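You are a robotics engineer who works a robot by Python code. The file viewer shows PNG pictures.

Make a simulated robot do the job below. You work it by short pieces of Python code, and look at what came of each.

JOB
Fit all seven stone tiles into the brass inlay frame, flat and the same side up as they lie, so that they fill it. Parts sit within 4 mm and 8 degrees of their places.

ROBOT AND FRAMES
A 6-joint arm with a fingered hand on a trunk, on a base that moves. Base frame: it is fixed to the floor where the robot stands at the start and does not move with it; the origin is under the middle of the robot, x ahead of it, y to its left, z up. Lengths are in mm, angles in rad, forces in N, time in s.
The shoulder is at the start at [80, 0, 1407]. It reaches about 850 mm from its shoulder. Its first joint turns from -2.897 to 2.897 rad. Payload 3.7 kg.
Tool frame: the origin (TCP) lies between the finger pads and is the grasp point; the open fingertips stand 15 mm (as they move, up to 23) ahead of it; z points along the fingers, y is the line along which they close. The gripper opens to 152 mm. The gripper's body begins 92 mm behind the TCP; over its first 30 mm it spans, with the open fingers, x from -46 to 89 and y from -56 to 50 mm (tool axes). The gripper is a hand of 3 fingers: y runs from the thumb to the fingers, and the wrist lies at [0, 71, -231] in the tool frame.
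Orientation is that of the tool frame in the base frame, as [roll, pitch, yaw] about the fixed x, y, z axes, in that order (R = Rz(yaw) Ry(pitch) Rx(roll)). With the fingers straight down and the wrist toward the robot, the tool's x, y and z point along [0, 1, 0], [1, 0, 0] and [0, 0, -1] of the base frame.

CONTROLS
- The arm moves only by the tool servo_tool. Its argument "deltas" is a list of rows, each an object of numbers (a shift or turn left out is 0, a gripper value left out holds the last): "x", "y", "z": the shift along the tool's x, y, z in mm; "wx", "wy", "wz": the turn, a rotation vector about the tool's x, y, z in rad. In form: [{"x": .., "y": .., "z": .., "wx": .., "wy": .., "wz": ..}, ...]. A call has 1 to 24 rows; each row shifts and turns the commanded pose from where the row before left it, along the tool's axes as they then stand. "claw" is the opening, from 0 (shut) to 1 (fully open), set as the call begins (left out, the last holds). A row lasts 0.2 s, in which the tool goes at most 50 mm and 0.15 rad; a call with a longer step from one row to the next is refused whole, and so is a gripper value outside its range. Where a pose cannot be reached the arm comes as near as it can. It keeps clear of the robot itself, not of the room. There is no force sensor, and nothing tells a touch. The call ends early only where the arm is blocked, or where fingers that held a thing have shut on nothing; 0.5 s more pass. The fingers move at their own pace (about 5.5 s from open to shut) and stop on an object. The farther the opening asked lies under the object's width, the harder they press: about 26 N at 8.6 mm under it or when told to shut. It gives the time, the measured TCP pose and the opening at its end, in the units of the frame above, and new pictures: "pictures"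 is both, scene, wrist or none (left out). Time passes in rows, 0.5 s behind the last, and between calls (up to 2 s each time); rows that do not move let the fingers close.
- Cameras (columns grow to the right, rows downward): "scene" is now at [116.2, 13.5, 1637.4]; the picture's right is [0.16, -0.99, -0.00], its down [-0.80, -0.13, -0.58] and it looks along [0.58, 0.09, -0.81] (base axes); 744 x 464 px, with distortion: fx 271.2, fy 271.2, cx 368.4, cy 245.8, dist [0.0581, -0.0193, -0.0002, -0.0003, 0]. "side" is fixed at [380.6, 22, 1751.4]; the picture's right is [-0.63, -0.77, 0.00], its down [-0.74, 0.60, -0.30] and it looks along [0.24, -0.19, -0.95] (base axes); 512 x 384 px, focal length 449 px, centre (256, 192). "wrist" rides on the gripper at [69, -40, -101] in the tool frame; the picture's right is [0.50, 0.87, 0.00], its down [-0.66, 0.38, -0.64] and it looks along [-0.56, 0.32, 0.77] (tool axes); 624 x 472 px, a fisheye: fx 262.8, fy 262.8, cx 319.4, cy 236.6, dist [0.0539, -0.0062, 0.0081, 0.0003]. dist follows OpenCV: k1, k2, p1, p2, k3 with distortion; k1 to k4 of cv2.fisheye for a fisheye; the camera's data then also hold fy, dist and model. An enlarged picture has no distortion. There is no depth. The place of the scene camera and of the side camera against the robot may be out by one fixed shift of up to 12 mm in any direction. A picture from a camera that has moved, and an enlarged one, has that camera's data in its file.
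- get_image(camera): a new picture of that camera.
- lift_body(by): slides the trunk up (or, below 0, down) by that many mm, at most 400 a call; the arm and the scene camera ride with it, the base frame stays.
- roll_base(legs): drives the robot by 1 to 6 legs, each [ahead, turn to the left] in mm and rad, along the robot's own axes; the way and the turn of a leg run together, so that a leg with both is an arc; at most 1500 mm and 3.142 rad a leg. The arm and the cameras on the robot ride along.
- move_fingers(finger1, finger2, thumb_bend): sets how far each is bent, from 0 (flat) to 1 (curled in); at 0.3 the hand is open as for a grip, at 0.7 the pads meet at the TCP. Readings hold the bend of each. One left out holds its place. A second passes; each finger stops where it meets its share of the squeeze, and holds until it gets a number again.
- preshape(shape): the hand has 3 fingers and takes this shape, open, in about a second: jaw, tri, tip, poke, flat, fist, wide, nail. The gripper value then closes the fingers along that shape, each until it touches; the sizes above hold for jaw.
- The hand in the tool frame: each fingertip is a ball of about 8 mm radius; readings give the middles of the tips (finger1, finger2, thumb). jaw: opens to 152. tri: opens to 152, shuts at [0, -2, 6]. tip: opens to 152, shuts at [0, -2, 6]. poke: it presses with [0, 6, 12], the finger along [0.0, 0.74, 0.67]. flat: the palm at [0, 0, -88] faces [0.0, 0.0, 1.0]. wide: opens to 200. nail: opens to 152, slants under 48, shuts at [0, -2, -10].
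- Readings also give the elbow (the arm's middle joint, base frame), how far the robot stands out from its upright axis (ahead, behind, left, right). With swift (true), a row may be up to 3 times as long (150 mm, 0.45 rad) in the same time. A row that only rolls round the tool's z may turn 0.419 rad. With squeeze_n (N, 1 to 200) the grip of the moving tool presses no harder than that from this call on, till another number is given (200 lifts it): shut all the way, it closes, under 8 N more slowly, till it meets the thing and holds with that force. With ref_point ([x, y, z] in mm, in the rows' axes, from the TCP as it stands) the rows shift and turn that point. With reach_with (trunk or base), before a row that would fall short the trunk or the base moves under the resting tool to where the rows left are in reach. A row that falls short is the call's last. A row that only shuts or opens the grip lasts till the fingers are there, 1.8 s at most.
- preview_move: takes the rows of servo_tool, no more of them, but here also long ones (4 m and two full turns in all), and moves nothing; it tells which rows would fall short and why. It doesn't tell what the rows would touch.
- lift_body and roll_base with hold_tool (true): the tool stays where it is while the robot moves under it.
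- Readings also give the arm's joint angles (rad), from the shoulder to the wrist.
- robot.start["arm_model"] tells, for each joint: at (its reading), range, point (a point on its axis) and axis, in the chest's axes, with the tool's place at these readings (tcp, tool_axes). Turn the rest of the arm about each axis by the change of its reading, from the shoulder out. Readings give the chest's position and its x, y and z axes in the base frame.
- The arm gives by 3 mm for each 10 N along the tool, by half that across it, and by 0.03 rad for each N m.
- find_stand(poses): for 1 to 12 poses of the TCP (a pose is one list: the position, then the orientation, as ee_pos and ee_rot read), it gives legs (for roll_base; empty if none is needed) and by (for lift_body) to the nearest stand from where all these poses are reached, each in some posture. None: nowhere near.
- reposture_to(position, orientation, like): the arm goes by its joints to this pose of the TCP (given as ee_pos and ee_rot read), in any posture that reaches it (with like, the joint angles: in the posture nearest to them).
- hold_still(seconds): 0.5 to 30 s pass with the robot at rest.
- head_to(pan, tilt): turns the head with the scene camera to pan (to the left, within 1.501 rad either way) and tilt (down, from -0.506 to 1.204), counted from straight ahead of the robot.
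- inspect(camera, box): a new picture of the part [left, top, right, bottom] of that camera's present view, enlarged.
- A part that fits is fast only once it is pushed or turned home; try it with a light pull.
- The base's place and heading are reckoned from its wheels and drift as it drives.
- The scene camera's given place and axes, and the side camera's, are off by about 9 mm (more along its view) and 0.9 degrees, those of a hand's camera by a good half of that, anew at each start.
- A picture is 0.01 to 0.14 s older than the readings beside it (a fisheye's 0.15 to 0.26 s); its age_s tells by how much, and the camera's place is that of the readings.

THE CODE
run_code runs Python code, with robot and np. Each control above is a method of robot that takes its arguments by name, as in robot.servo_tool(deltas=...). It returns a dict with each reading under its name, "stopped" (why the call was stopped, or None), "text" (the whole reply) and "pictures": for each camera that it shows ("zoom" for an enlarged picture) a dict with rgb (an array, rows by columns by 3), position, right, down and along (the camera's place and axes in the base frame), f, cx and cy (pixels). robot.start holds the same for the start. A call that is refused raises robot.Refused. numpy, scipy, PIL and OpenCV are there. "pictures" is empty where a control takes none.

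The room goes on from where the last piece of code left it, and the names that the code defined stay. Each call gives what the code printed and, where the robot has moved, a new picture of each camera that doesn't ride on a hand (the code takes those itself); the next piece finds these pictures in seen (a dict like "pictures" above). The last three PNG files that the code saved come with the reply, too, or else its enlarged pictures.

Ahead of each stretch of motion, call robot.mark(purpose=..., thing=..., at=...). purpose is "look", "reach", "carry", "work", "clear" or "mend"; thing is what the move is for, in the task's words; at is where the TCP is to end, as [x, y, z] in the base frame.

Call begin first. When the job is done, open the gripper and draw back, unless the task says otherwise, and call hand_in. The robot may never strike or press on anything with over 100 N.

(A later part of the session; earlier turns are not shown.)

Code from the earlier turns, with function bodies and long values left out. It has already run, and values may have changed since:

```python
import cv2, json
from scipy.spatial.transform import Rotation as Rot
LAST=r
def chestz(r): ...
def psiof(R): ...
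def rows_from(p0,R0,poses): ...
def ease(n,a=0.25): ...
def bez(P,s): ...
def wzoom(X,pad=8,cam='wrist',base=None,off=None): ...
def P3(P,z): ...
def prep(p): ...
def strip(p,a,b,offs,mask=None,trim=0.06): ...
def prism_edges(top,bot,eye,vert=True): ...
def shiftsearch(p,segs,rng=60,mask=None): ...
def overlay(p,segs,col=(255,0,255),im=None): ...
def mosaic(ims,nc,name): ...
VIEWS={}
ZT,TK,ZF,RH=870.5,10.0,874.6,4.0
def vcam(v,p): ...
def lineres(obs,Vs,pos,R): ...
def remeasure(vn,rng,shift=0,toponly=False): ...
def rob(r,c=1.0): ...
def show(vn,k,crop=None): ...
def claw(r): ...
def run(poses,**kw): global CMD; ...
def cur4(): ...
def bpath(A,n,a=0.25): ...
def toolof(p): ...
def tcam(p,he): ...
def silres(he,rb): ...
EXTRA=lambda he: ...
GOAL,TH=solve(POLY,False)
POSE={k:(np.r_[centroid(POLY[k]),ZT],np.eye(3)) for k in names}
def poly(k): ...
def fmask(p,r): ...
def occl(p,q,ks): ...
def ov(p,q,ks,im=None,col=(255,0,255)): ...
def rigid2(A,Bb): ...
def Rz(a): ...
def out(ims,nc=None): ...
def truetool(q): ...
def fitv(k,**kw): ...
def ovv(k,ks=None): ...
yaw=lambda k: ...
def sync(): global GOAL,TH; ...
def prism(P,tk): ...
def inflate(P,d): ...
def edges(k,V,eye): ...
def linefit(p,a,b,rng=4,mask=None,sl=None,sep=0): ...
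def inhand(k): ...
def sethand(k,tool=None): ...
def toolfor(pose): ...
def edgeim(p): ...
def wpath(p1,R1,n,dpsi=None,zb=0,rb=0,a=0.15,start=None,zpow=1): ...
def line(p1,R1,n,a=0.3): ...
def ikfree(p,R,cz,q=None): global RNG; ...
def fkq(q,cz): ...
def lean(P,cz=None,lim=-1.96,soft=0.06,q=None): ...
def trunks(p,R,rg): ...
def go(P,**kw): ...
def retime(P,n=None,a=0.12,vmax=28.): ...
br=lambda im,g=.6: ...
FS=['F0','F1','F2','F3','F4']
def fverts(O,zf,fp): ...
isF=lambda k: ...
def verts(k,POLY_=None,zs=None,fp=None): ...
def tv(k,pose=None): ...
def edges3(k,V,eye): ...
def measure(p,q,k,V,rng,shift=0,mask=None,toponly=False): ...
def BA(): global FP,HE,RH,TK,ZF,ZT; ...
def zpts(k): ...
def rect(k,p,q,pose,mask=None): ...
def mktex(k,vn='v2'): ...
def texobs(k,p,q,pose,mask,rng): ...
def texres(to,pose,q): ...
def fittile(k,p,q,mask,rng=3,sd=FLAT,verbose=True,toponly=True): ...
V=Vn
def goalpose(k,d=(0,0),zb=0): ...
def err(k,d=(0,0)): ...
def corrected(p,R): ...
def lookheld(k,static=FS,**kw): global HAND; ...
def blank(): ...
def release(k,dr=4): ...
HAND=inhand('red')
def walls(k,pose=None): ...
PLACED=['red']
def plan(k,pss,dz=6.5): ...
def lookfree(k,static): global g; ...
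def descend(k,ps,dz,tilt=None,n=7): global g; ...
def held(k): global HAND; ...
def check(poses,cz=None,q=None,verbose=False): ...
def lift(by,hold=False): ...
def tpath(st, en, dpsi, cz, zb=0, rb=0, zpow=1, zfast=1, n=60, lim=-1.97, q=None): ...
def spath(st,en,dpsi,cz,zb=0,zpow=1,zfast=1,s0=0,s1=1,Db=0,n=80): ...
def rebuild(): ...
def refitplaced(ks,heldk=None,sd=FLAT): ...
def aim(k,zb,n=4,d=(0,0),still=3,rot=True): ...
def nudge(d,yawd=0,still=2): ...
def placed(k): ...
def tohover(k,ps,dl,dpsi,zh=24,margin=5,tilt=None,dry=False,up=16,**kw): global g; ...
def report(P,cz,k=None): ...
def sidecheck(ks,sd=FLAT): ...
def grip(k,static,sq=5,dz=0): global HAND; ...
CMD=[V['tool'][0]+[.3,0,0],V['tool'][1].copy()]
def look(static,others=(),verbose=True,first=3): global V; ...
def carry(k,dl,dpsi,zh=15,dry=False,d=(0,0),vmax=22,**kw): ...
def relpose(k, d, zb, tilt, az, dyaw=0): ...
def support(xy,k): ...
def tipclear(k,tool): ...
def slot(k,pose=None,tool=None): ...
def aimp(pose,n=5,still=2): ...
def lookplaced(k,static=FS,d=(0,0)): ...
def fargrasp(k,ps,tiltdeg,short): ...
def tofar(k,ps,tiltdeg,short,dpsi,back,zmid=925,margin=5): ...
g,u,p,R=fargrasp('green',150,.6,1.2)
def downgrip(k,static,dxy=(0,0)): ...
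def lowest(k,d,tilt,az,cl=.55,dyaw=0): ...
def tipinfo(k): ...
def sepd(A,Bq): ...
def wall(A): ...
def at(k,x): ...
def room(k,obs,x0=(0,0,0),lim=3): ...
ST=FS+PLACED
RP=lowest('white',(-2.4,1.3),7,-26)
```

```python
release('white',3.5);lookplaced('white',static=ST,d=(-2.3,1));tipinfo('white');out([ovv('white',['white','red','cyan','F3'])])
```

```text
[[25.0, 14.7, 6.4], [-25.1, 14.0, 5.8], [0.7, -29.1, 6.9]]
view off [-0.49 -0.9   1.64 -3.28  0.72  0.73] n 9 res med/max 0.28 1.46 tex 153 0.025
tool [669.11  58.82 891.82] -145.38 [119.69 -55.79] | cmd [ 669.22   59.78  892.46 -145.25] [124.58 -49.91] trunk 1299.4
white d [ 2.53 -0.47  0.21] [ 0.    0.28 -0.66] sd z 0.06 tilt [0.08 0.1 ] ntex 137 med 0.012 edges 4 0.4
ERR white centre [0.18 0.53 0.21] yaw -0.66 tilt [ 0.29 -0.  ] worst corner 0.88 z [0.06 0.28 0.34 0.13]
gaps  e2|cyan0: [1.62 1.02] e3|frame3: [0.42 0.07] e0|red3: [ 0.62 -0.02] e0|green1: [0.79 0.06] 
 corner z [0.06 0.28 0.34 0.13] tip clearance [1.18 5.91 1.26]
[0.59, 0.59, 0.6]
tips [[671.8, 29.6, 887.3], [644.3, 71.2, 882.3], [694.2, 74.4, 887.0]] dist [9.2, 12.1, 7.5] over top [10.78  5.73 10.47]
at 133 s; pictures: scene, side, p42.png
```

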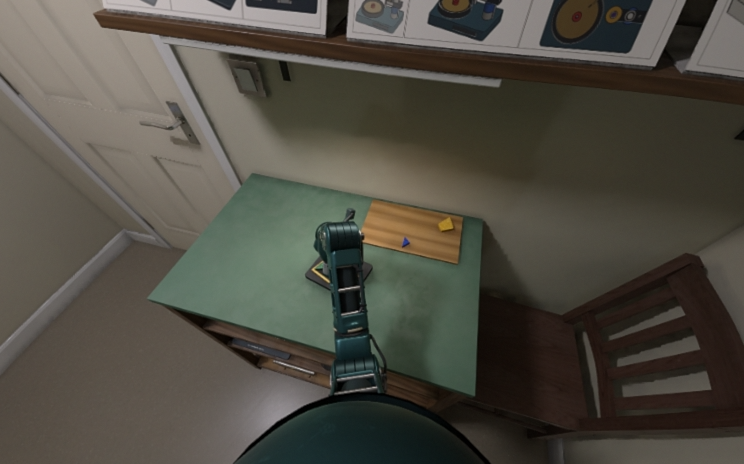

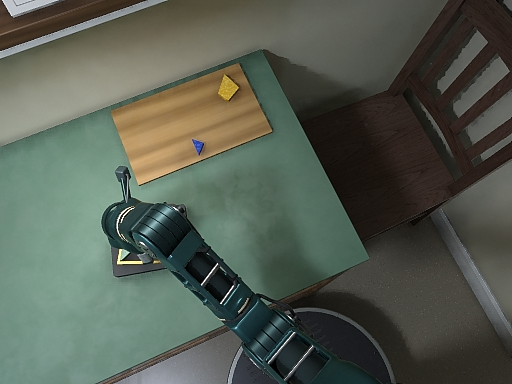

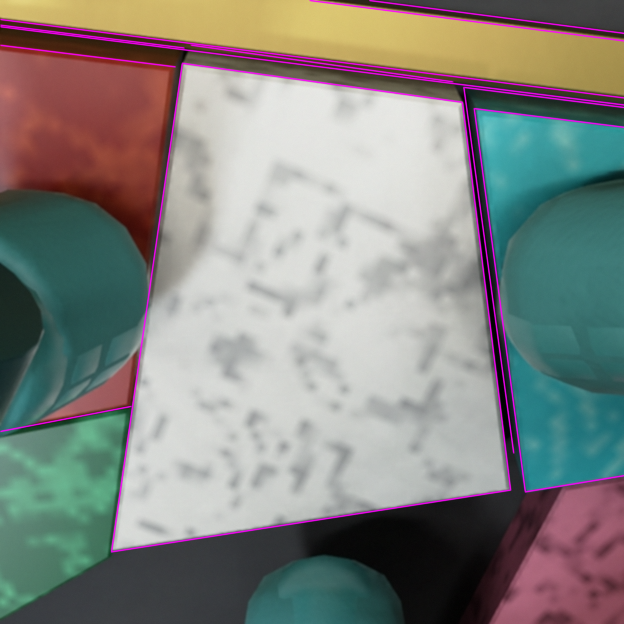

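```python
placed('white')
robot.mark(purpose='work',thing='cyan stone tile',at=(CMD[0]+[2,-.7,-1.4]).round(1).tolist())
p,R=V['tool'];tips=np.array(LAST['fingertips'])@R.T+p;a=tips[0]-tips[2];a[2]=0;a/=np.linalg.norm(a)
Rr=Rot.from_rotvec(np.cross([0,0,1],a)*0.045).as_matrix();piv=CMD[0]+(tips[2]-p)+[0,0,-9]
p1=piv+Rr@(CMD[0]-piv)+[0,0,-.2];R1=Rr@CMD[1];print(p1-CMD[0],tipclear('x',(p+p1-CMD[0],Rr@R)))
P=line(p1,R1,2)+[(p1+np.array([2.2,-.7,0])*s,R1) for s in(0,.5,1,1,1)];go(P)
look(FS+['red','green','pink']);refitplaced(['cyan','white']);print(tipclear('x',V['tool']),LAST['fingertips']);blank()
```

```text
[-0.27 -0.53 -1.35] [-1.31  4.55  1.11]
view off [ 0.3  -0.19  0.94 -0.47  0.94 -0.79] n 9 res med/max 0.35 1.47 tex 154 0.022
tool [670.47  58.01 892.  ] -145.55 [139.85 -14.89] | cmd [ 671.16   58.55  891.11 -145.37] [144.56 -10.08] trunk 1299.4
cyan d [0.48 0.28 0.  ] [ 0.    0.   -0.07] sd z 0.01 tilt [0.01 0.01] ntex 5 med 0.013 edges 2 0.4
ERR cyan centre [-0.35  0.23  0.  ] yaw -0.03 tilt [ 0. -0.] worst corner 0.44 z [0. 0. 0. 0.]
white d [-0.06  0.03  0.01] [ 0.    0.   -0.05] sd z 0.01 tilt [0.01 0.01] ntex 135 med 0.015 edges 4 0.69
ERR white centre [0.18 0.57 0.01] yaw -0.7 tilt [ 0. -0.] worst corner 0.93 z [0.01 0.01 0.01 0.01]
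[0.15 6.04 2.65] [[24.7, 13.8, 5.0], [-24.9, 15.1, 5.2], [0.7, -29.1, 6.9]]
at 134 s; pictures: scene, side, z.png
```

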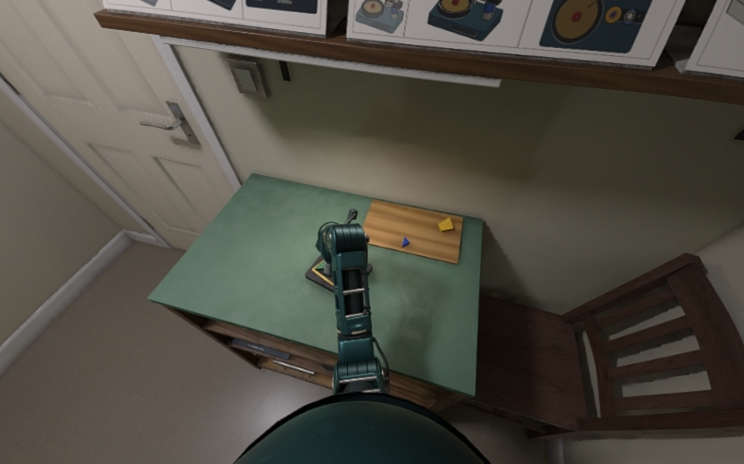

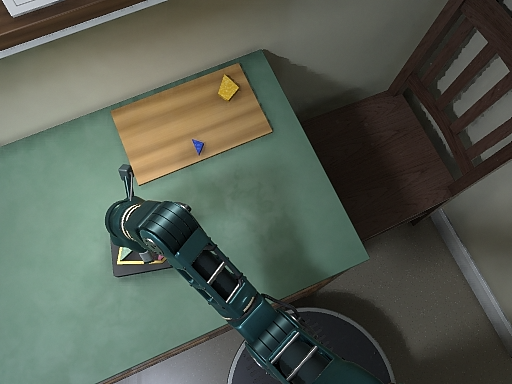

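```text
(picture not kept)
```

```python
for ps in(-118,-113,-108):
    pq,Rq=plan('blue',[ps]);Rt=Rot.from_rotvec(np.radians(10)*np.array([np.sin(.12),-np.cos(.12),0])).as_matrix();trunks(pq+[0,0,12],Rq,[1350]);trunks(pq+[0,0,2],Rt@Rq,[1350])
go([(CMD[0]+[1.2,-.6,0],CMD[1])]*2)
tohover('blue',-112,0,33,zb=12,zpow=.6)
lookfree('blue',['yellow','blue']+FS);p,q=sidecheck(PLACED);out([V['full']['rgb'],ovv('blue'),ov(p,q,PLACED)])
```

```text
blue -118 r 16.1 [-0. 30. 13.] [1, 0, 2] [ 7.1 12.  17.1] com 3.9 clear [104, 133, 139] wristR 540.1 trunk<= 1370.0 place [649.57 110.36 887.91] -187 nb [20.9, 14.4, -5.9]
1350 [-0.51  0.32  1.74 -0.31 -1.43 -2.71] 0.0 elbow z 1038
1350 [-0.53  0.2   1.83 -0.38 -1.24 -2.63] 0.0 elbow z 1022
blue -113 r 15.8 [-5. 25.  8.] [1, 0, 2] [ 8.9 13.7 18. ] com 3.9 clear [104, 131, 140] wristR 546.8 trunk<= 1355.0 place [649.65 109.85 887.91] -182 nb [19.6, 15.6, -5.9]
1350 [-0.49  0.32  1.75 -0.25 -1.41 -2.8 ] 0.0 elbow z 1037
1350 [-0.52  0.19  1.84 -0.31 -1.21 -2.73] 0.0 elbow z 1021
blue -108 r 15.7 [-10.  20.   3.] [1, 0, 2] [10.6 13.7 18.9] com 4.0 clear [105, 129, 141] wristR 553.5 trunk<= 1340.0 place [649.73 109.36 887.91] -177 nb [18.4, 16.8, -5.9]
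1350 [-0.47  0.31  1.76 -0.18 -1.39 -2.89] 0.0 elbow z 1036
1350 [-0.5   0.18  1.85 -0.24 -1.19 -2.84] 0.0 elbow z 1021
13 (np.float64(0.0), np.float64(0.288), 986, array([ 0.19,  0.88,  0.  ,  0.9 ,  0.7 , -1.7 ,  1.75])) lean 8 low [878, 890, 895, 897, 895, 888, 882, 882] radius [463, 466, 487, 513, 535, 552, 556]
view off [-0.91  0.37  1.29 -0.18 -1.91 -3.28] n 20 res med/max 0.17 1.79 tex 144 0.02
tool [ 759.4  -134.17  897.66] -111.93 [-1.53  0.07] | cmd [ 760.73 -133.6   898.42 -112.  ] [ 0. -0.] trunk 1299.4
blue d [-0.02 -0.04 -0.  ] [-0.   -0.    0.29] sd z 0.01 tilt [0.01 0.01] ntex 15 med 0.045 edges 3 0.47
grasp [ 760.71 -133.64] 15.8 [-6. 24.  8.] tip gaps [11.4, 12.9, 10.5] tip z over top [23.12 23.17 23.53] [0.192, 0.876, 0.0, 0.913, 0.702, -1.703, 1.751]
ERR red centre [-0.2   0.49 -0.  ] yaw -0.16 tilt [ 0. -0.] worst corner 0.58 z [-0. -0.  0.  0.]
ERR pink centre [-0.45 -0.17  0.  ] yaw 0.1 tilt [0. 0.] worst corner 0.54 z [0. 0. 0. 0. 0.]
ERR cyan centre [-0.01  0.76 -0.  ] yaw 0.4 tilt [0. 0.] worst corner 0.95 z [-0. -0. -0. -0.]
ERR green centre [ 0.28  0.06 -0.  ] yaw 0.09 tilt [0. 0.] worst corner 0.33 z [-0. -0. -0. -0. -0.]
ERR white centre [-0.07  0.66  0.01] yaw -0.74 tilt [ 0. -0.] worst corner 1.02 z [0.01 0.01 0.01 0.01]
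at 138 s; pictures: scene, side, p43.png
```

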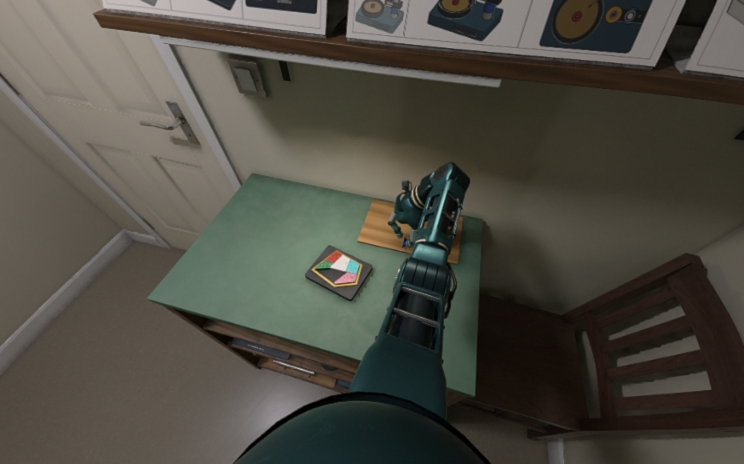

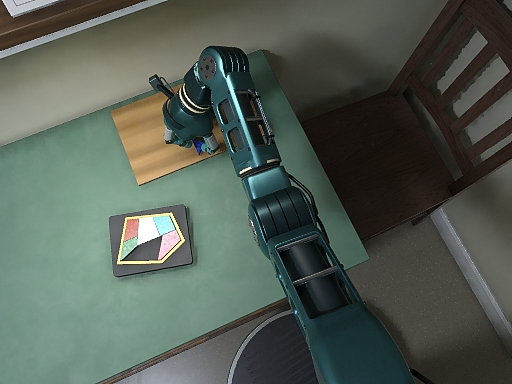

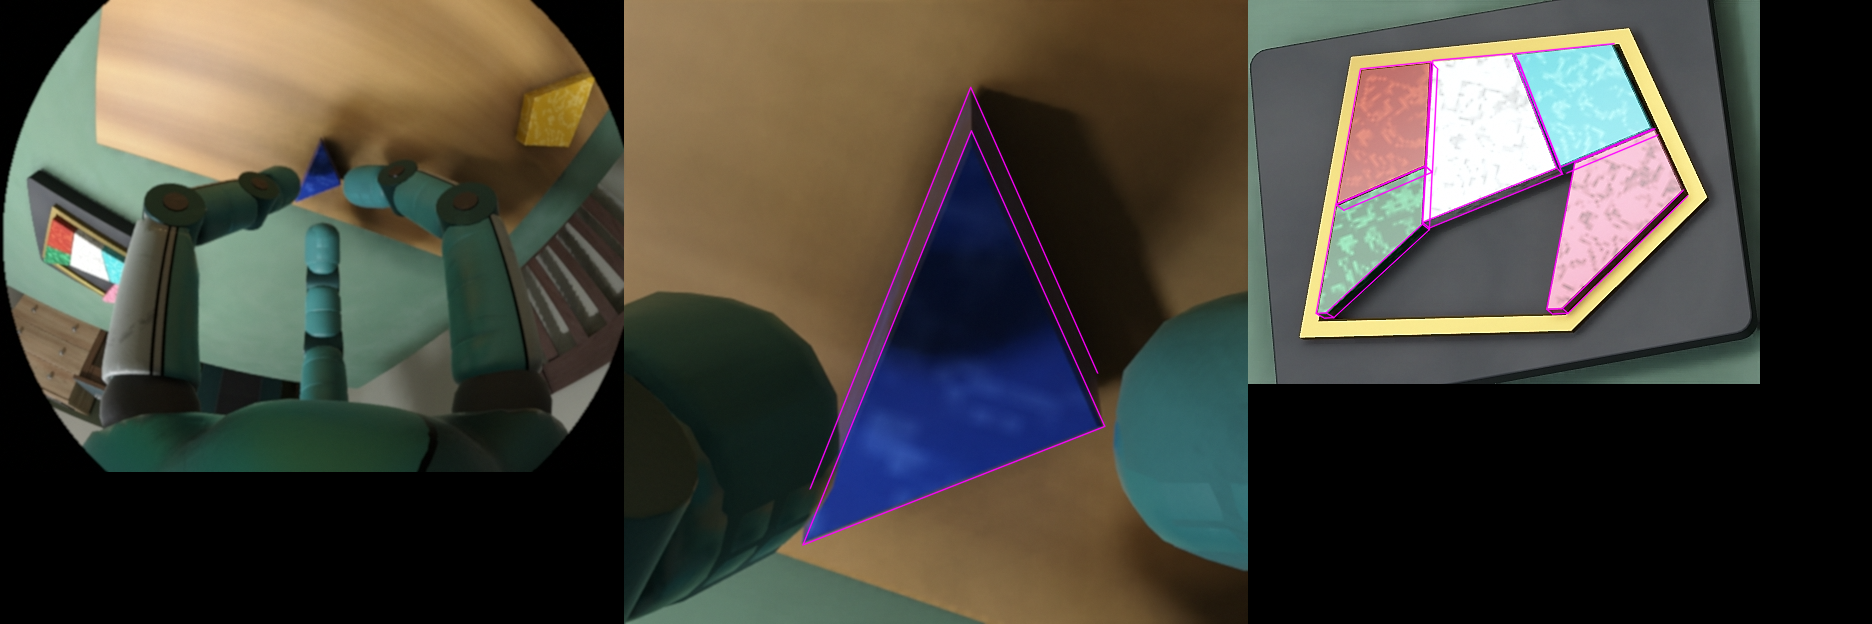

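```python
POSE['cyan']=(goalpose('cyan',(.2,.65))[0],Rz(TH['cyan']+np.radians(.44)))
CMDz=CMD[0][2]
def downgrip(k,static,dxy=(0,0),h=5.3):
    dz=V['tool'][0][2]-CMD[0][2];dz=float(np.clip(dz,0,1.0))
    P=line(np.r_[CMD[0][:2]+dxy,ZT+h-dz],CMD[1],5);go(P+P[-1:]);lookfree(k,static+[k]);dz=V['tool'][0][2]-ZT
    assert np.linalg.norm(V['tool'][0][:2]-g['c'])<3.6 and abs(dz-h)<2.5
    grip(k,static,dz=(h+.1-dz if dz>h+.6 else 0));a=ovv(k)
    assert HAND[0][2]<6.3
    P=line(CMD[0]+[0,0,12],CMD[1],4);go(P+P[-1:]);held(k);out([a,ovv(k)])
downgrip('blue',['yellow']+FS,(.8,.3),h=4.9)
```

```text
view off [-0.35  1.29  0.76 -2.99 -0.47 -1.28] n 21 res med/max 0.17 1.81 tex 146 0.018
tool [ 760.41 -134.13  874.4 ] -111.98 [-4.45 -2.23] | cmd [ 761.53 -133.3   873.32 -112.  ] [ 0. -0.] trunk 1299.4
blue d [-0.01 -0.02  0.  ] [-0.    0.   -0.09] sd z 0.01 tilt [0.01 0.01] ntex 18 med 0.011 edges 3 0.43
grasp [ 760.69 -133.66] 15.8 [-6. 24.  8.] tip gaps [11.9, 12.7, 10.8] tip z over top [-0.14  0.08  0.21] [0.19, 0.881, 0.0, 0.81, 0.695, -1.627, 1.691]
[[12.7, 7.6, 6.1], [-12.2, 7.3, 6.5], [-0.1, -14.5, 6.0]] 13.8 140.2
view off [-0.12  1.38  0.18 -1.24 -0.27  0.68] n 12 res med/max 0.15 1.87 tex 129 0.014
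tool [ 760.97 -134.17  874.32] -112.02 [-3.08 -3.21] | cmd [ 761.53 -133.3   872.34 -112.  ] [ 0. -0.] trunk 1299.4
blue NO TEXTURE
blue NO TEXTURE
blue NO TEXTURE
blue d [-0.06 -0.66  0.32] [-0.03 -0.73 -1.95] sd z 1.87 tilt [0.94 2.17] ntex 0 med 0 edges 3 0.02
in hand [ 0.   -1.76  5.57] [-0.79  0.47]
blue NO TEXTURE
blue NO TEXTURE
blue NO TEXTURE
blue d [0.29 0.34 1.42] [-0.77  1.56 -1.19] sd z 1.86 tilt [0.95 2.34] ntex 0 med 0 edges 3 0.01
in hand [ 0.14 -2.19  4.15] [ 0.38 -0.83] [[12.7, 7.6, 6.1], [-12.2, 7.3, 6.5], [-0.1, -14.5, 6.0]]
at 141 s; pictures: scene, side, p44.png
```

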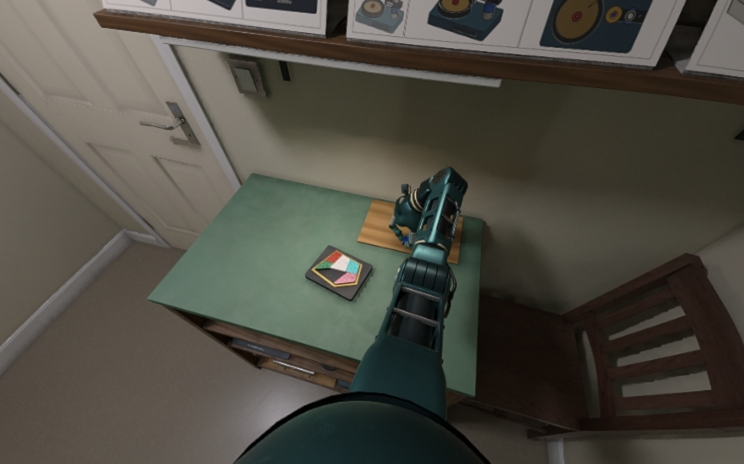

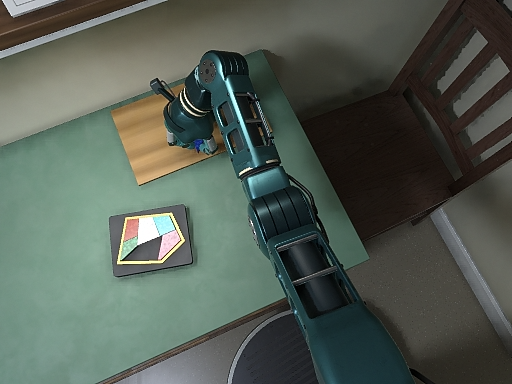

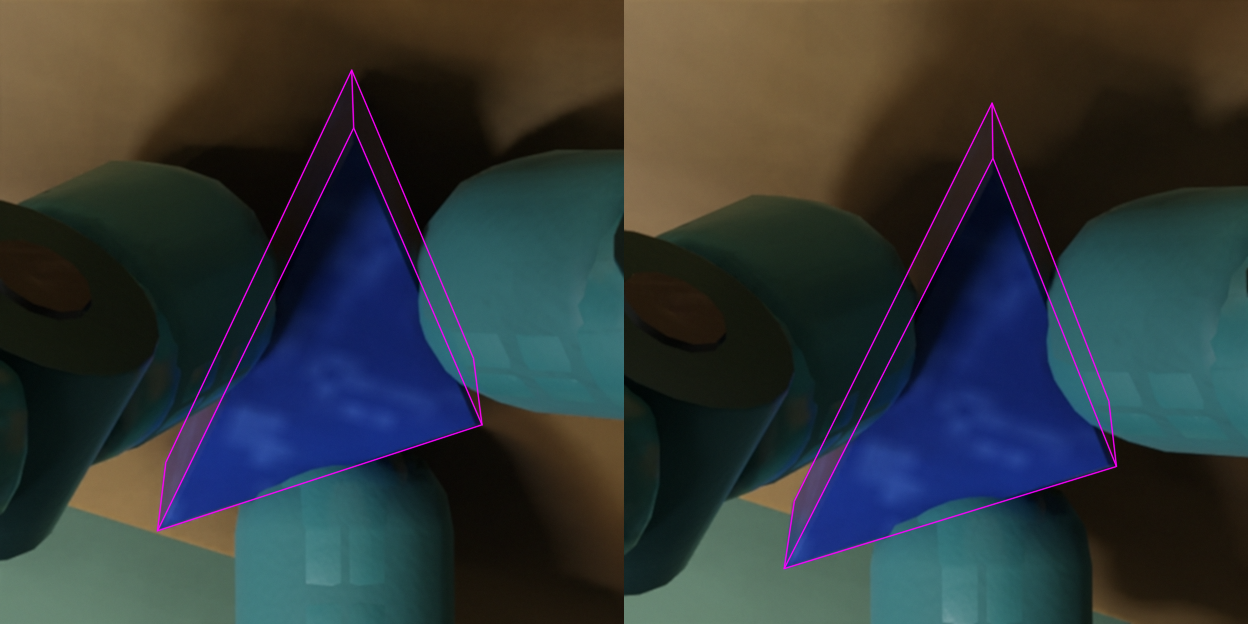

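```python
def fitv(k,**kw):
    p=V['pics'][k];m=p['mask']
    if k=='blue':
        c=cv2.GaussianBlur(p['rgb'].astype(np.float32),(0,0),1.5)+2;m=m&cv2.dilate(np.uint8((c[...,1]>1.15*c[...,0])&(c[...,1]>.75*c[...,2])),np.ones((9,9)));kw['toponly']=k in PLACED or kw.get('toponly',False)
    return fittile(k,p,vcam(V,p),m,**kw)
held('blue')
carry('blue',75,294,zh=18,zb=24,zpow=.6,zfast=4,s0=.42,Db=3,vmax=26,d=(-1.8,-3),dry=True);blank()
```

```text
blue d [-0.18 -0.07 -0.3 ] [ 1.49  0.04 -0.48] sd z 0.41 tilt [0.47 0.51] ntex 14 med 0.023 edges 7 1.18
in hand [ 0.   -2.05  4.45] [0.97 0.54] [[12.7, 7.6, 6.1], [-12.2, 7.3, 6.5], [-0.1, -14.5, 6.0]]
39 (np.float64(0.0), np.float64(0.027), 1058, array([-0.48,  0.29,  0.  ,  1.69, -0.21, -1.32, -2.87])) lean 22 low [943, 942, 936, 927, 917, 910, 905, 901, 900, 900, 901, 904, 906, 905, 902, 900, 897, 892, 887, 882, 882] radius [556, 546, 526, 528, 543, 554, 560, 562, 558, 549, 536, 517, 494, 494, 497, 496, 490, 477, 459, 450]
at 141 s; pictures: z.png
```

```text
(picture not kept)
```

```python
OB=[poly(k) for k in PLACED];xb=room('blue',OB,(-1,-3,0),3.5)
carry('blue',75,294,zh=18,zb=24,zpow=.6,zfast=4,s0=.42,Db=3,vmax=26,d=tuple(xb[:2]))
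ST=FS+['red','green','pink','white'];lookheld('blue',static=ST);print(HAND[0],LAST['joint angles']);refitplaced(['cyan'],'blue')
RP=lowest('blue',tuple(xb[:2]),11,18,dyaw=xb[2]);print([round(sepd(tv('blue',RP)[3:6,:2],poly(o)),2) for o in PLACED]);trunks(*toolfor(RP),[round(chestz(LAST))])
out([V['full']['rgb'],ovv('blue',['blue','green','F0'])])
```

```text
blue [-0.58 -3.45 -1.04] clear [ 1.66 19.11 38.38 44.    1.66  1.66]
39 (np.float64(0.0), np.float64(0.027), 1058, array([-0.48,  0.29,  0.  ,  1.69, -0.21, -1.32, -2.87])) lean 22 low [943, 942, 936, 927, 917, 910, 905, 901, 900, 900, 901, 904, 906, 905, 902, 900, 897, 892, 887, 882, 882] radius [556, 546, 526, 528, 543, 554, 560, 562, 558, 549, 536, 517, 494, 495, 497, 496, 490, 478, 460, 451]
view off [ 0.06  0.29 -0.32 -0.24  1.87 -0.4 ] n 5 res med/max 0.28 1.33 tex 331 0.018
tool [649.32 105.35 898.16] -178.01 [-12.32 -20.83] | cmd [ 649.08  106.02  899.02 -177.74] [ -8.83 -17.35] trunk 1374.4
blue d [-0.42  0.66 -0.83] [ 0.38 -0.65 -1.07] sd z 0.51 tilt [0.51 0.6 ] ntex 12 med 0.019 edges 4 2.52
ERR blue centre [-0.69 -3.46 16.31] yaw -1.35 tilt [-0.45 -0.17] worst corner 3.83 z [16.41 16.2  16.32]
[-0.69 -1.67  5.27] [-0.48, 0.3, 0.0, 1.681, -0.215, -1.328, -2.861]
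cyan d [-0.01 -0.04  0.  ] [-0.    0.    0.01] sd z 0.01 tilt [0.01 0.01] ntex 90 med 0.007 edges 3 0.73
ERR cyan centre [0.19 0.61 0.  ] yaw 0.45 tilt [0. 0.] worst corner 0.83 z [0. 0. 0. 0.]
gaps  e2|green0: [2.59 1.97] e0|frame0: [2.01 1.73] 
 corner z [11.41  6.78  9.71] tip clearance [6.99 2.77 0.55]
[np.float64(19.24), np.float64(38.49), np.float64(43.96), np.float64(1.97), np.float64(1.79)]
1374 [-0.48  0.15  1.79 -0.23 -1.12 -2.82] 0.0 elbow z 1042
at 152 s; pictures: scene, side, p45.png
```

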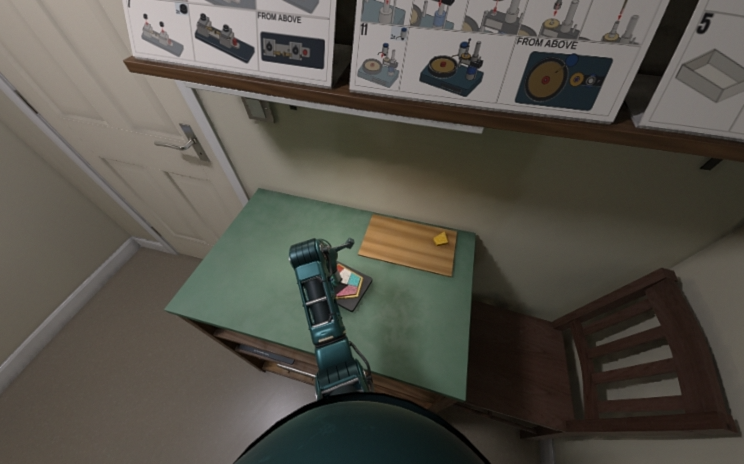

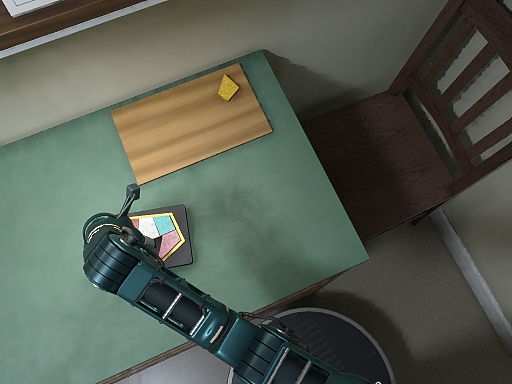

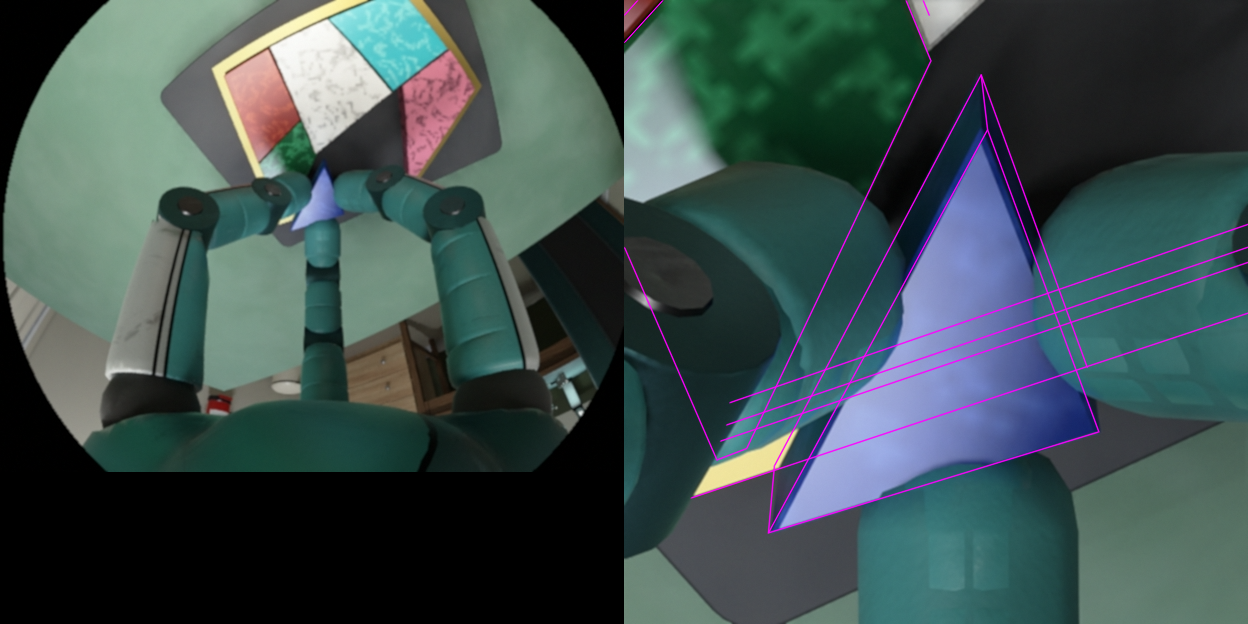

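```python
RP=lowest('blue',(-.45,-3.3),14,24,dyaw=-.8);ST=FS+PLACED
aimp(RP,6);lookheld('blue',static=ST);slot('blue');print(HAND[0],LAST['fingertips'],[round(sepd(tv('blue')[3:6,:2],poly(o)),2) for o in PLACED]);out([ovv('blue',['blue','green','F0'])])
```

```text
gaps  e2|green0: [2.35 2.1 ] e0|frame0: [1.87 1.82] 
 corner z [11.95  5.72  8.86] tip clearance [5.53 2.3  0.55]
view off [ 0.34 -0.46 -0.43 -0.83  2.58 -0.36] n 4 res med/max 0.17 0.87 tex 405 0.017
tool [646.53 104.14 889.49] -177.71 [203.04  72.58] | cmd [ 645.98  104.66  890.71 -177.69] [205.02  78.11] trunk 1374.4
blue d [ 0.12 -0.63  1.03] [-2.85  1.53  0.3 ] sd z 0.39 tilt [0.39 0.43] ntex 15 med 0.014 edges 7 0.61
ERR blue centre [-0.29 -4.31  9.42] yaw -0.16 tilt [-11.22  -2.81] worst corner 4.43 z [11.31  6.71 10.21]
gaps  e2|green0: [2.09 2.14] e0|frame0: [2.4  2.68] 
 corner z [11.31  6.71 10.21] tip clearance [5.07 1.85 0.2 ]
[-0.12 -1.97  4.25] [[13.2, 7.3, 4.9], [-13.3, 7.5, 6.7], [-0.1, -14.5, 6.0]] [np.float64(18.5), np.float64(37.82), np.float64(43.41), np.float64(2.09), np.float64(1.04)]
at 154 s; pictures: scene, side, p46.png
```

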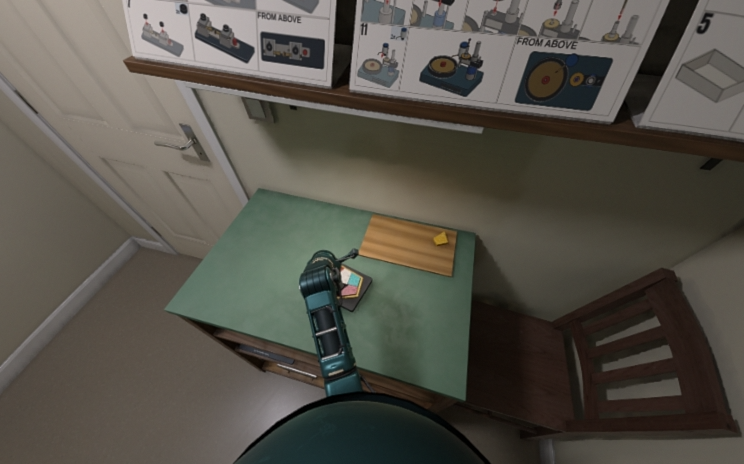

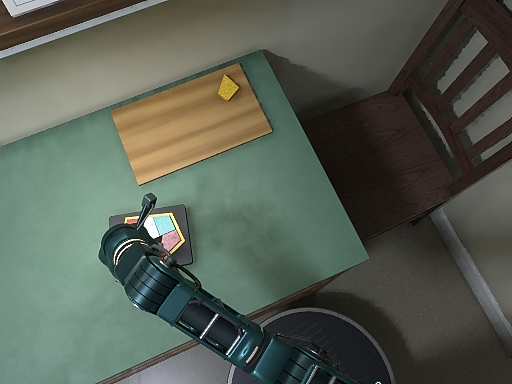

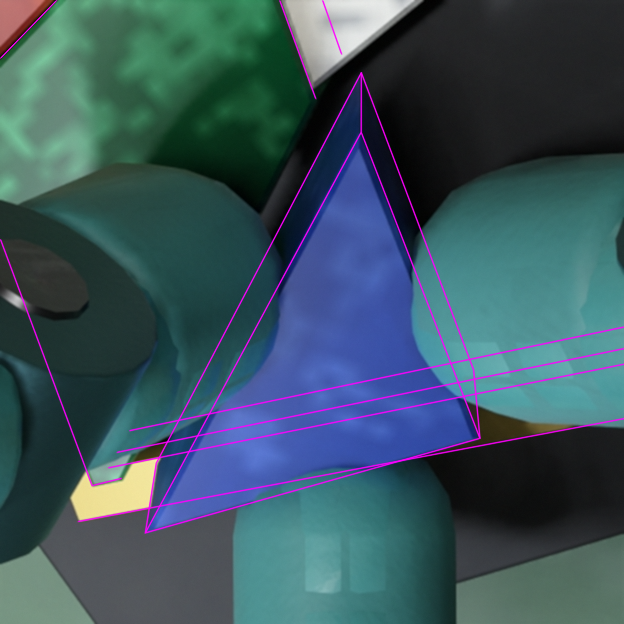

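```python
release('blue',4.5);lookplaced('blue',static=ST,d=(-.6,-4.3));tipinfo('blue');out([ovv('blue',['blue','green','F0'])])
```

```text
[[15.5, 8.7, 5.8], [-17.2, 10.3, 5.8], [0.7, -19.5, 6.2]]
view off [ 0.36 -0.55 -0.49 -0.76  2.39 -0.25] n 5 res med/max 0.29 0.72 tex 404 0.017
tool [646.58 104.14 889.58] -177.72 [203.07  72.51] | cmd [ 645.98  104.66  890.71 -177.69] [205.02  78.11] trunk 1374.4
blue d [1.12 1.55 0.04] [0.51 0.22 0.74] sd z 0.56 tilt [0.49 0.68] ntex 11 med 0.051 edges 5 0.63
ERR blue centre [ 0.57 -2.48 -0.18] yaw 0.67 tilt [-0.43 -0.67] worst corner 2.71 z [ 0.1  -0.31 -0.33]
gaps  e2|green0: [0.6  1.02] e0|frame0: [1.94 2.27] 
 corner z [ 0.1  -0.31 -0.33] tip clearance [4.74 4.   1.32]
[0.65, 0.64, 0.64]
tips [[640.1, 88.8, 881.1], [636.8, 121.3, 882.9], [666.9, 104.7, 887.5]] dist [12.0, 11.7, 7.7] over top [ 4.6   6.33 10.95]
at 155 s; pictures: scene, side, p47.png
```

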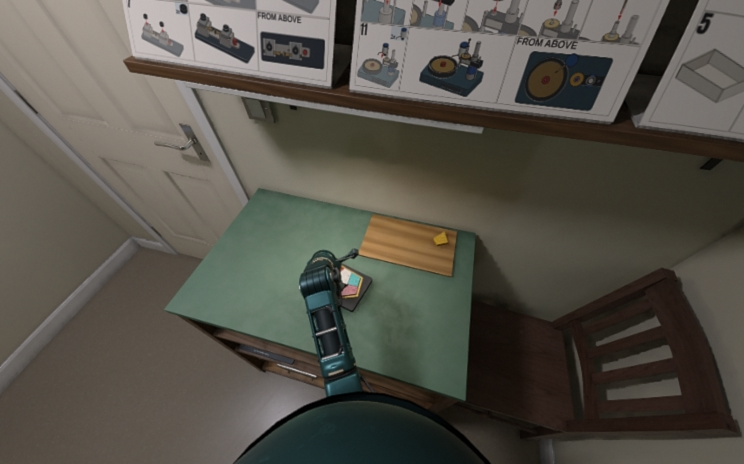

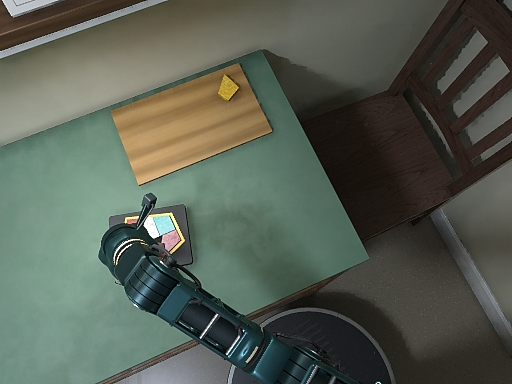

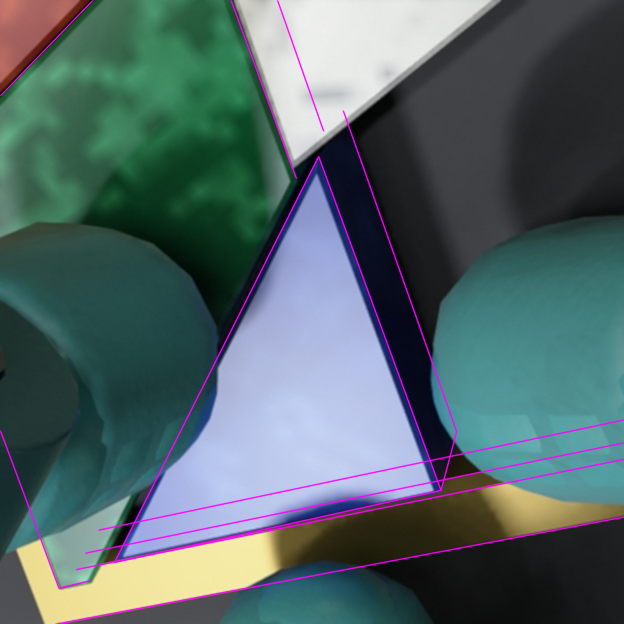

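```python
c=CMD[0].copy();robot.mark(purpose='work',thing='blue stone tile',at=(c+[4.6,10,-.4]).round(1).tolist())
go([(c+d,CMD[1]) for d in([1.5,1.8,-.2],[3.7,4.7,-.4],[4.2,7.4,-.4],[4.6,10,-.4],[4.6,10,-.4],[4.6,10,-.4])])
lookplaced('blue',static=ST,d=(.8,1.2));tipinfo('blue');out([ovv('blue',['blue','green','F0'])])
```

```text
view off [ 0.58 -0.17  0.78 -1.78  1.42  0.19] n 5 res med/max 0.17 0.97 tex 416 0.016
tool [650.78 113.84 888.62] -177.71 [202.47  71.93] | cmd [ 650.58  114.66  890.31 -177.69] [205.02  78.11] trunk 1374.4
blue d [-0.11  0.65 -0.72] [ 0.53 -0.24  0.12] sd z 0.52 tilt [0.52 0.59] ntex 17 med 0.021 edges 4 0.55
ERR blue centre [ 0.71  1.99 -0.79] yaw 0.16 tilt [-0.2  -0.54] worst corner 2.15 z [-0.57 -0.86 -0.94]
gaps  e2|green0: [0.14 0.2 ] e0|frame0: [-0.5  -0.42] 
 corner z [-0.57 -0.86 -0.94] tip clearance [3.48 5.62 0.35]
[0.64, 0.64, 0.64]
tips [[643.5, 96.8, 879.5], [641.0, 131.0, 881.9], [671.1, 114.3, 886.5]] dist [7.3, 11.7, 12.3] over top [2.94 5.36 9.98]
at 156 s; pictures: scene, side, p48.png
```

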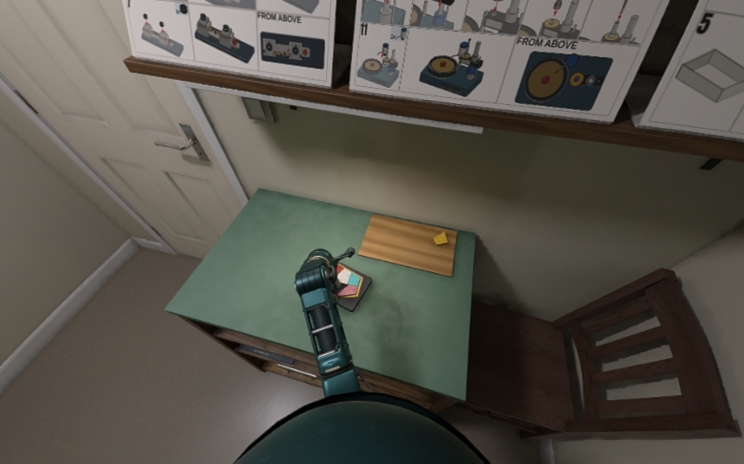

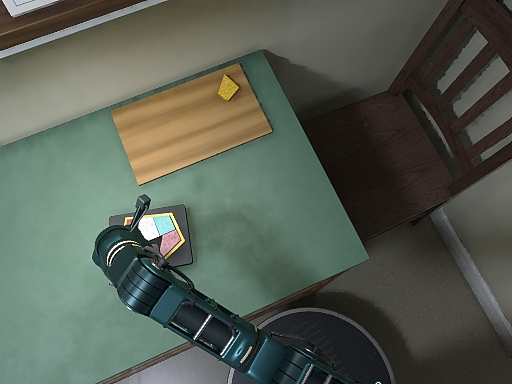

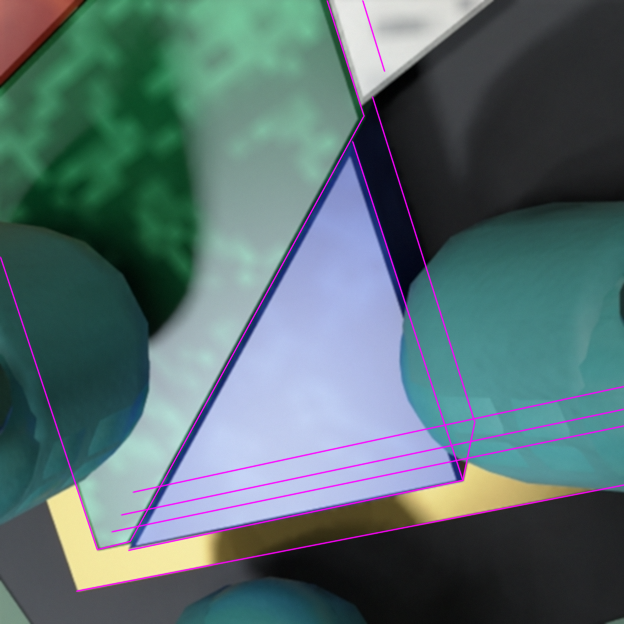

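```python
placed('blue');refitplaced(PLACED);OB=[poly(k) for k in PLACED];print(PLACED);xy=room('yellow',OB)
pq,Rq=plan('yellow',[118]);a=np.radians(-50);Rt=Rot.from_rotvec(np.radians(5.5)*np.array([np.sin(a),-np.cos(a),0])).as_matrix()
trunks(pq+[0,0,12],Rq,[1440,1460,1478]);trunks(pq+[0,0,2],Rt@Rq,[1440,1460,1478]);trunks(pq+[0,0,12],Rt@Rq,[1460,1478])
for ti,sh in((.8,2),(.9,2.2)):g,u,p,R=fargrasp('yellow',118,ti,sh);trunks(p+[0,0,5],R,[1118]);trunks(p+[0,0,24],R,[1118])
blank()
```

```text
red d [ 0.02  0.   -0.  ] [-0.    0.   -0.09] sd z 0.01 tilt [0.01 0.01] ntex 72 med 0.011 edges 2 0.5
ERR red centre [ 0.08  0.47 -0.  ] yaw -0.13 tilt [0. 0.] worst corner 0.52 z [-0. -0. -0. -0.]
pink d [0.   0.   0.01] [-0.    0.   -0.01] sd z 0.01 tilt [0.01 0.01] ntex 87 med 0.012 edges 3 0.94
ERR pink centre [-0.33 -0.34  0.01] yaw 0.11 tilt [0. 0.] worst corner 0.54 z [0.01 0.01 0.01 0.01 0.01]
cyan d [-0.  0.  0.] [-0.   -0.   -0.02] sd z 0.01 tilt [0.01 0.01] ntex 90 med 0.01 edges 4 1.52
ERR cyan centre [0.19 0.61 0.  ] yaw 0.43 tilt [-0.  0.] worst corner 0.82 z [0. 0. 0. 0.]
green d [-0.01 -0.11 -0.  ] [0.   0.   0.21] sd z 0.01 tilt [0.01 0.01] ntex 28 med 0.036 edges 4 1.53
ERR green centre [ 0.52 -0.02 -0.  ] yaw 0.26 tilt [ 0. -0.] worst corner 0.64 z [-0. -0. -0. -0. -0.]
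white d [-0.02  0.01  0.02] [ 0.   -0.    0.01] sd z 0.01 tilt [0.01 0.01] ntex 138 med 0.018 edges 4 1.69
ERR white centre [0.16 0.57 0.02] yaw -0.69 tilt [-0. -0.] worst corner 0.91 z [0.02 0.02 0.02 0.02]
blue d [ 0.13 -0.46 -0.  ] [-0.   -0.    0.13] sd z 0.01 tilt [0.01 0.01] ntex 17 med 0.023 edges 2 0.57
ERR blue centre [ 0.81  1.43 -0.  ] yaw 0.29 tilt [-0.  0.] worst corner 1.73 z [-0. -0. -0.]
['red', 'pink', 'cyan', 'green', 'white', 'blue']
yellow [ 0.09 -0.51 -0.64] clear [ 0.34 17.78  0.34  0.41  1.34  0.34  2.26]
yellow 118 r 27.2 [ 16. -21. -22.] [1, 3, 2] [16.4  8.8 22. ] com 9.6 clear [300, 302, 348] wristR 610.2 trunk<= 1106.0 place [638.49  76.19 887.91] 66 nb [19.8, -6.3, -6.0]
1440 [-0.48  0.59  0.94 -0.54 -2.   -0.92] 0.0 elbow z 1176
1460 [-0.48  0.61  0.82 -0.52 -1.91 -0.86] 0.0 elbow z 1201
1478 [-0.48  0.65  0.69 -0.5  -1.82 -0.81] 0.0 elbow z 1227
1440 [-0.53  0.57  0.92 -0.59 -1.96 -0.83] 0.0 elbow z 1172
1460 [-0.53  0.6   0.79 -0.57 -1.88 -0.77] 0.0 elbow z 1198
1478 [-0.53  0.64  0.64 -0.55 -1.79 -0.71] 0.0 elbow z 1225
1460 [-0.53  0.58  0.86 -0.58 -1.92 -0.8 ] 0.0 elbow z 1194
1478 [-0.53  0.61  0.73 -0.56 -1.84 -0.75] 0.0 elbow z 1219
1118 [ 0.17  1.38  0.39 -0.49 -1.25 -2.33] 0.0 elbow z 1087
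1118 [ 0.17  1.41  0.39 -0.49 -1.28 -2.35] 0.0 elbow z 1097
1118 [ 0.17  1.37  0.41 -0.49 -1.26 -2.34] 0.0 elbow z 1084
1118 [ 0.17  1.4   0.42 -0.49 -1.29 -2.35] 0.0 elbow z 1093
at 156 s; pictures: z.png
```

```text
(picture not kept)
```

```python
tofar('yellow',118,.8,2,-64,55,zmid=928,margin=6)
g,u,p,R=fargrasp('yellow',118,.8,2);p1=p+[0,0,24]
P=[(bez([CMD[0],p1+[0,0,18],p1],s),R) for s in ease(8,.45)];print(check(P));go(P+P[-1:])
lookfree('yellow',['yellow']);p,q=sidecheck(PLACED);out([V['full']['rgb'],ovv('yellow'),p['rgb']])
```

```text
20 (np.float64(0.0), np.float64(0.19), 1041, array([ 0.16,  0.89,  0.  ,  0.69, -0.53, -1.1 , -2.23])) lean 13 low [877, 888, 893, 898, 903, 906, 910, 912, 913, 912, 912] radius [455, 458, 474, 500, 523, 544, 563, 581, 597, 605]
[777.8, -247.5, 927.5] [-3.127, 0.008, -2.655] [ 778.16 -246.42  928.  ] 1121.4 [0.159, 1.159, 0.0, 1.103, -0.48, -1.695, -2.553]
(np.float64(0.0), np.float64(0.325), 1020, array([ 0.17,  1.4 ,  0.  ,  0.39, -0.49, -1.28, -2.34]))
view off [-0.28 -0.33 -1.56 -0.21 -0.63 -0.74] n 7 res med/max 0.33 0.52 tex 125 0.012
tool [ 828.56 -268.4   893.49] 117.86 [16.28 -7.33] | cmd [ 829.2  -266.9   892.42  118.  ] [12.96 -5.2 ] trunk 1121.4
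yellow d [-0.   -0.01 -0.  ] [-0.   -0.   -0.02] sd z 0.01 tilt [0.01 0.01] ntex 127 med 0.011 edges 4 0.53
grasp [ 831.03 -267.64] 27.2 [ 17. -21. -22.] tip gaps [16.1, 11.1, 12.9] tip z over top [19.01 18.97 19.95] [0.168, 1.4, 0.0, 0.393, -0.496, -1.274, -2.34]
ERR red centre [-0.19  0.49 -0.  ] yaw -0.17 tilt [0. 0.] worst corner 0.58 z [-0. -0. -0. -0.]
ERR pink centre [-0.45 -0.17  0.01] yaw 0.09 tilt [0. 0.] worst corner 0.54 z [0.01 0.01 0.01 0.01 0.01]
ERR cyan centre [-0.01  0.76  0.  ] yaw 0.39 tilt [0. 0.] worst corner 0.95 z [0. 0. 0. 0.]
ERR green centre [ 0.32  0.03 -0.  ] yaw 0.07 tilt [0. 0.] worst corner 0.35 z [-0. -0. -0. -0. -0.]
ERR white centre [-0.07  0.65  0.02] yaw -0.73 tilt [-0.  0.] worst corner 1.01 z [0.02 0.02 0.02 0.02]
ERR blue centre [ 0.57  1.82 -0.  ] yaw 0.24 tilt [0. 0.] worst corner 1.96 z [-0. -0. -0.]
at 167 s; pictures: scene, side, p49.png
```

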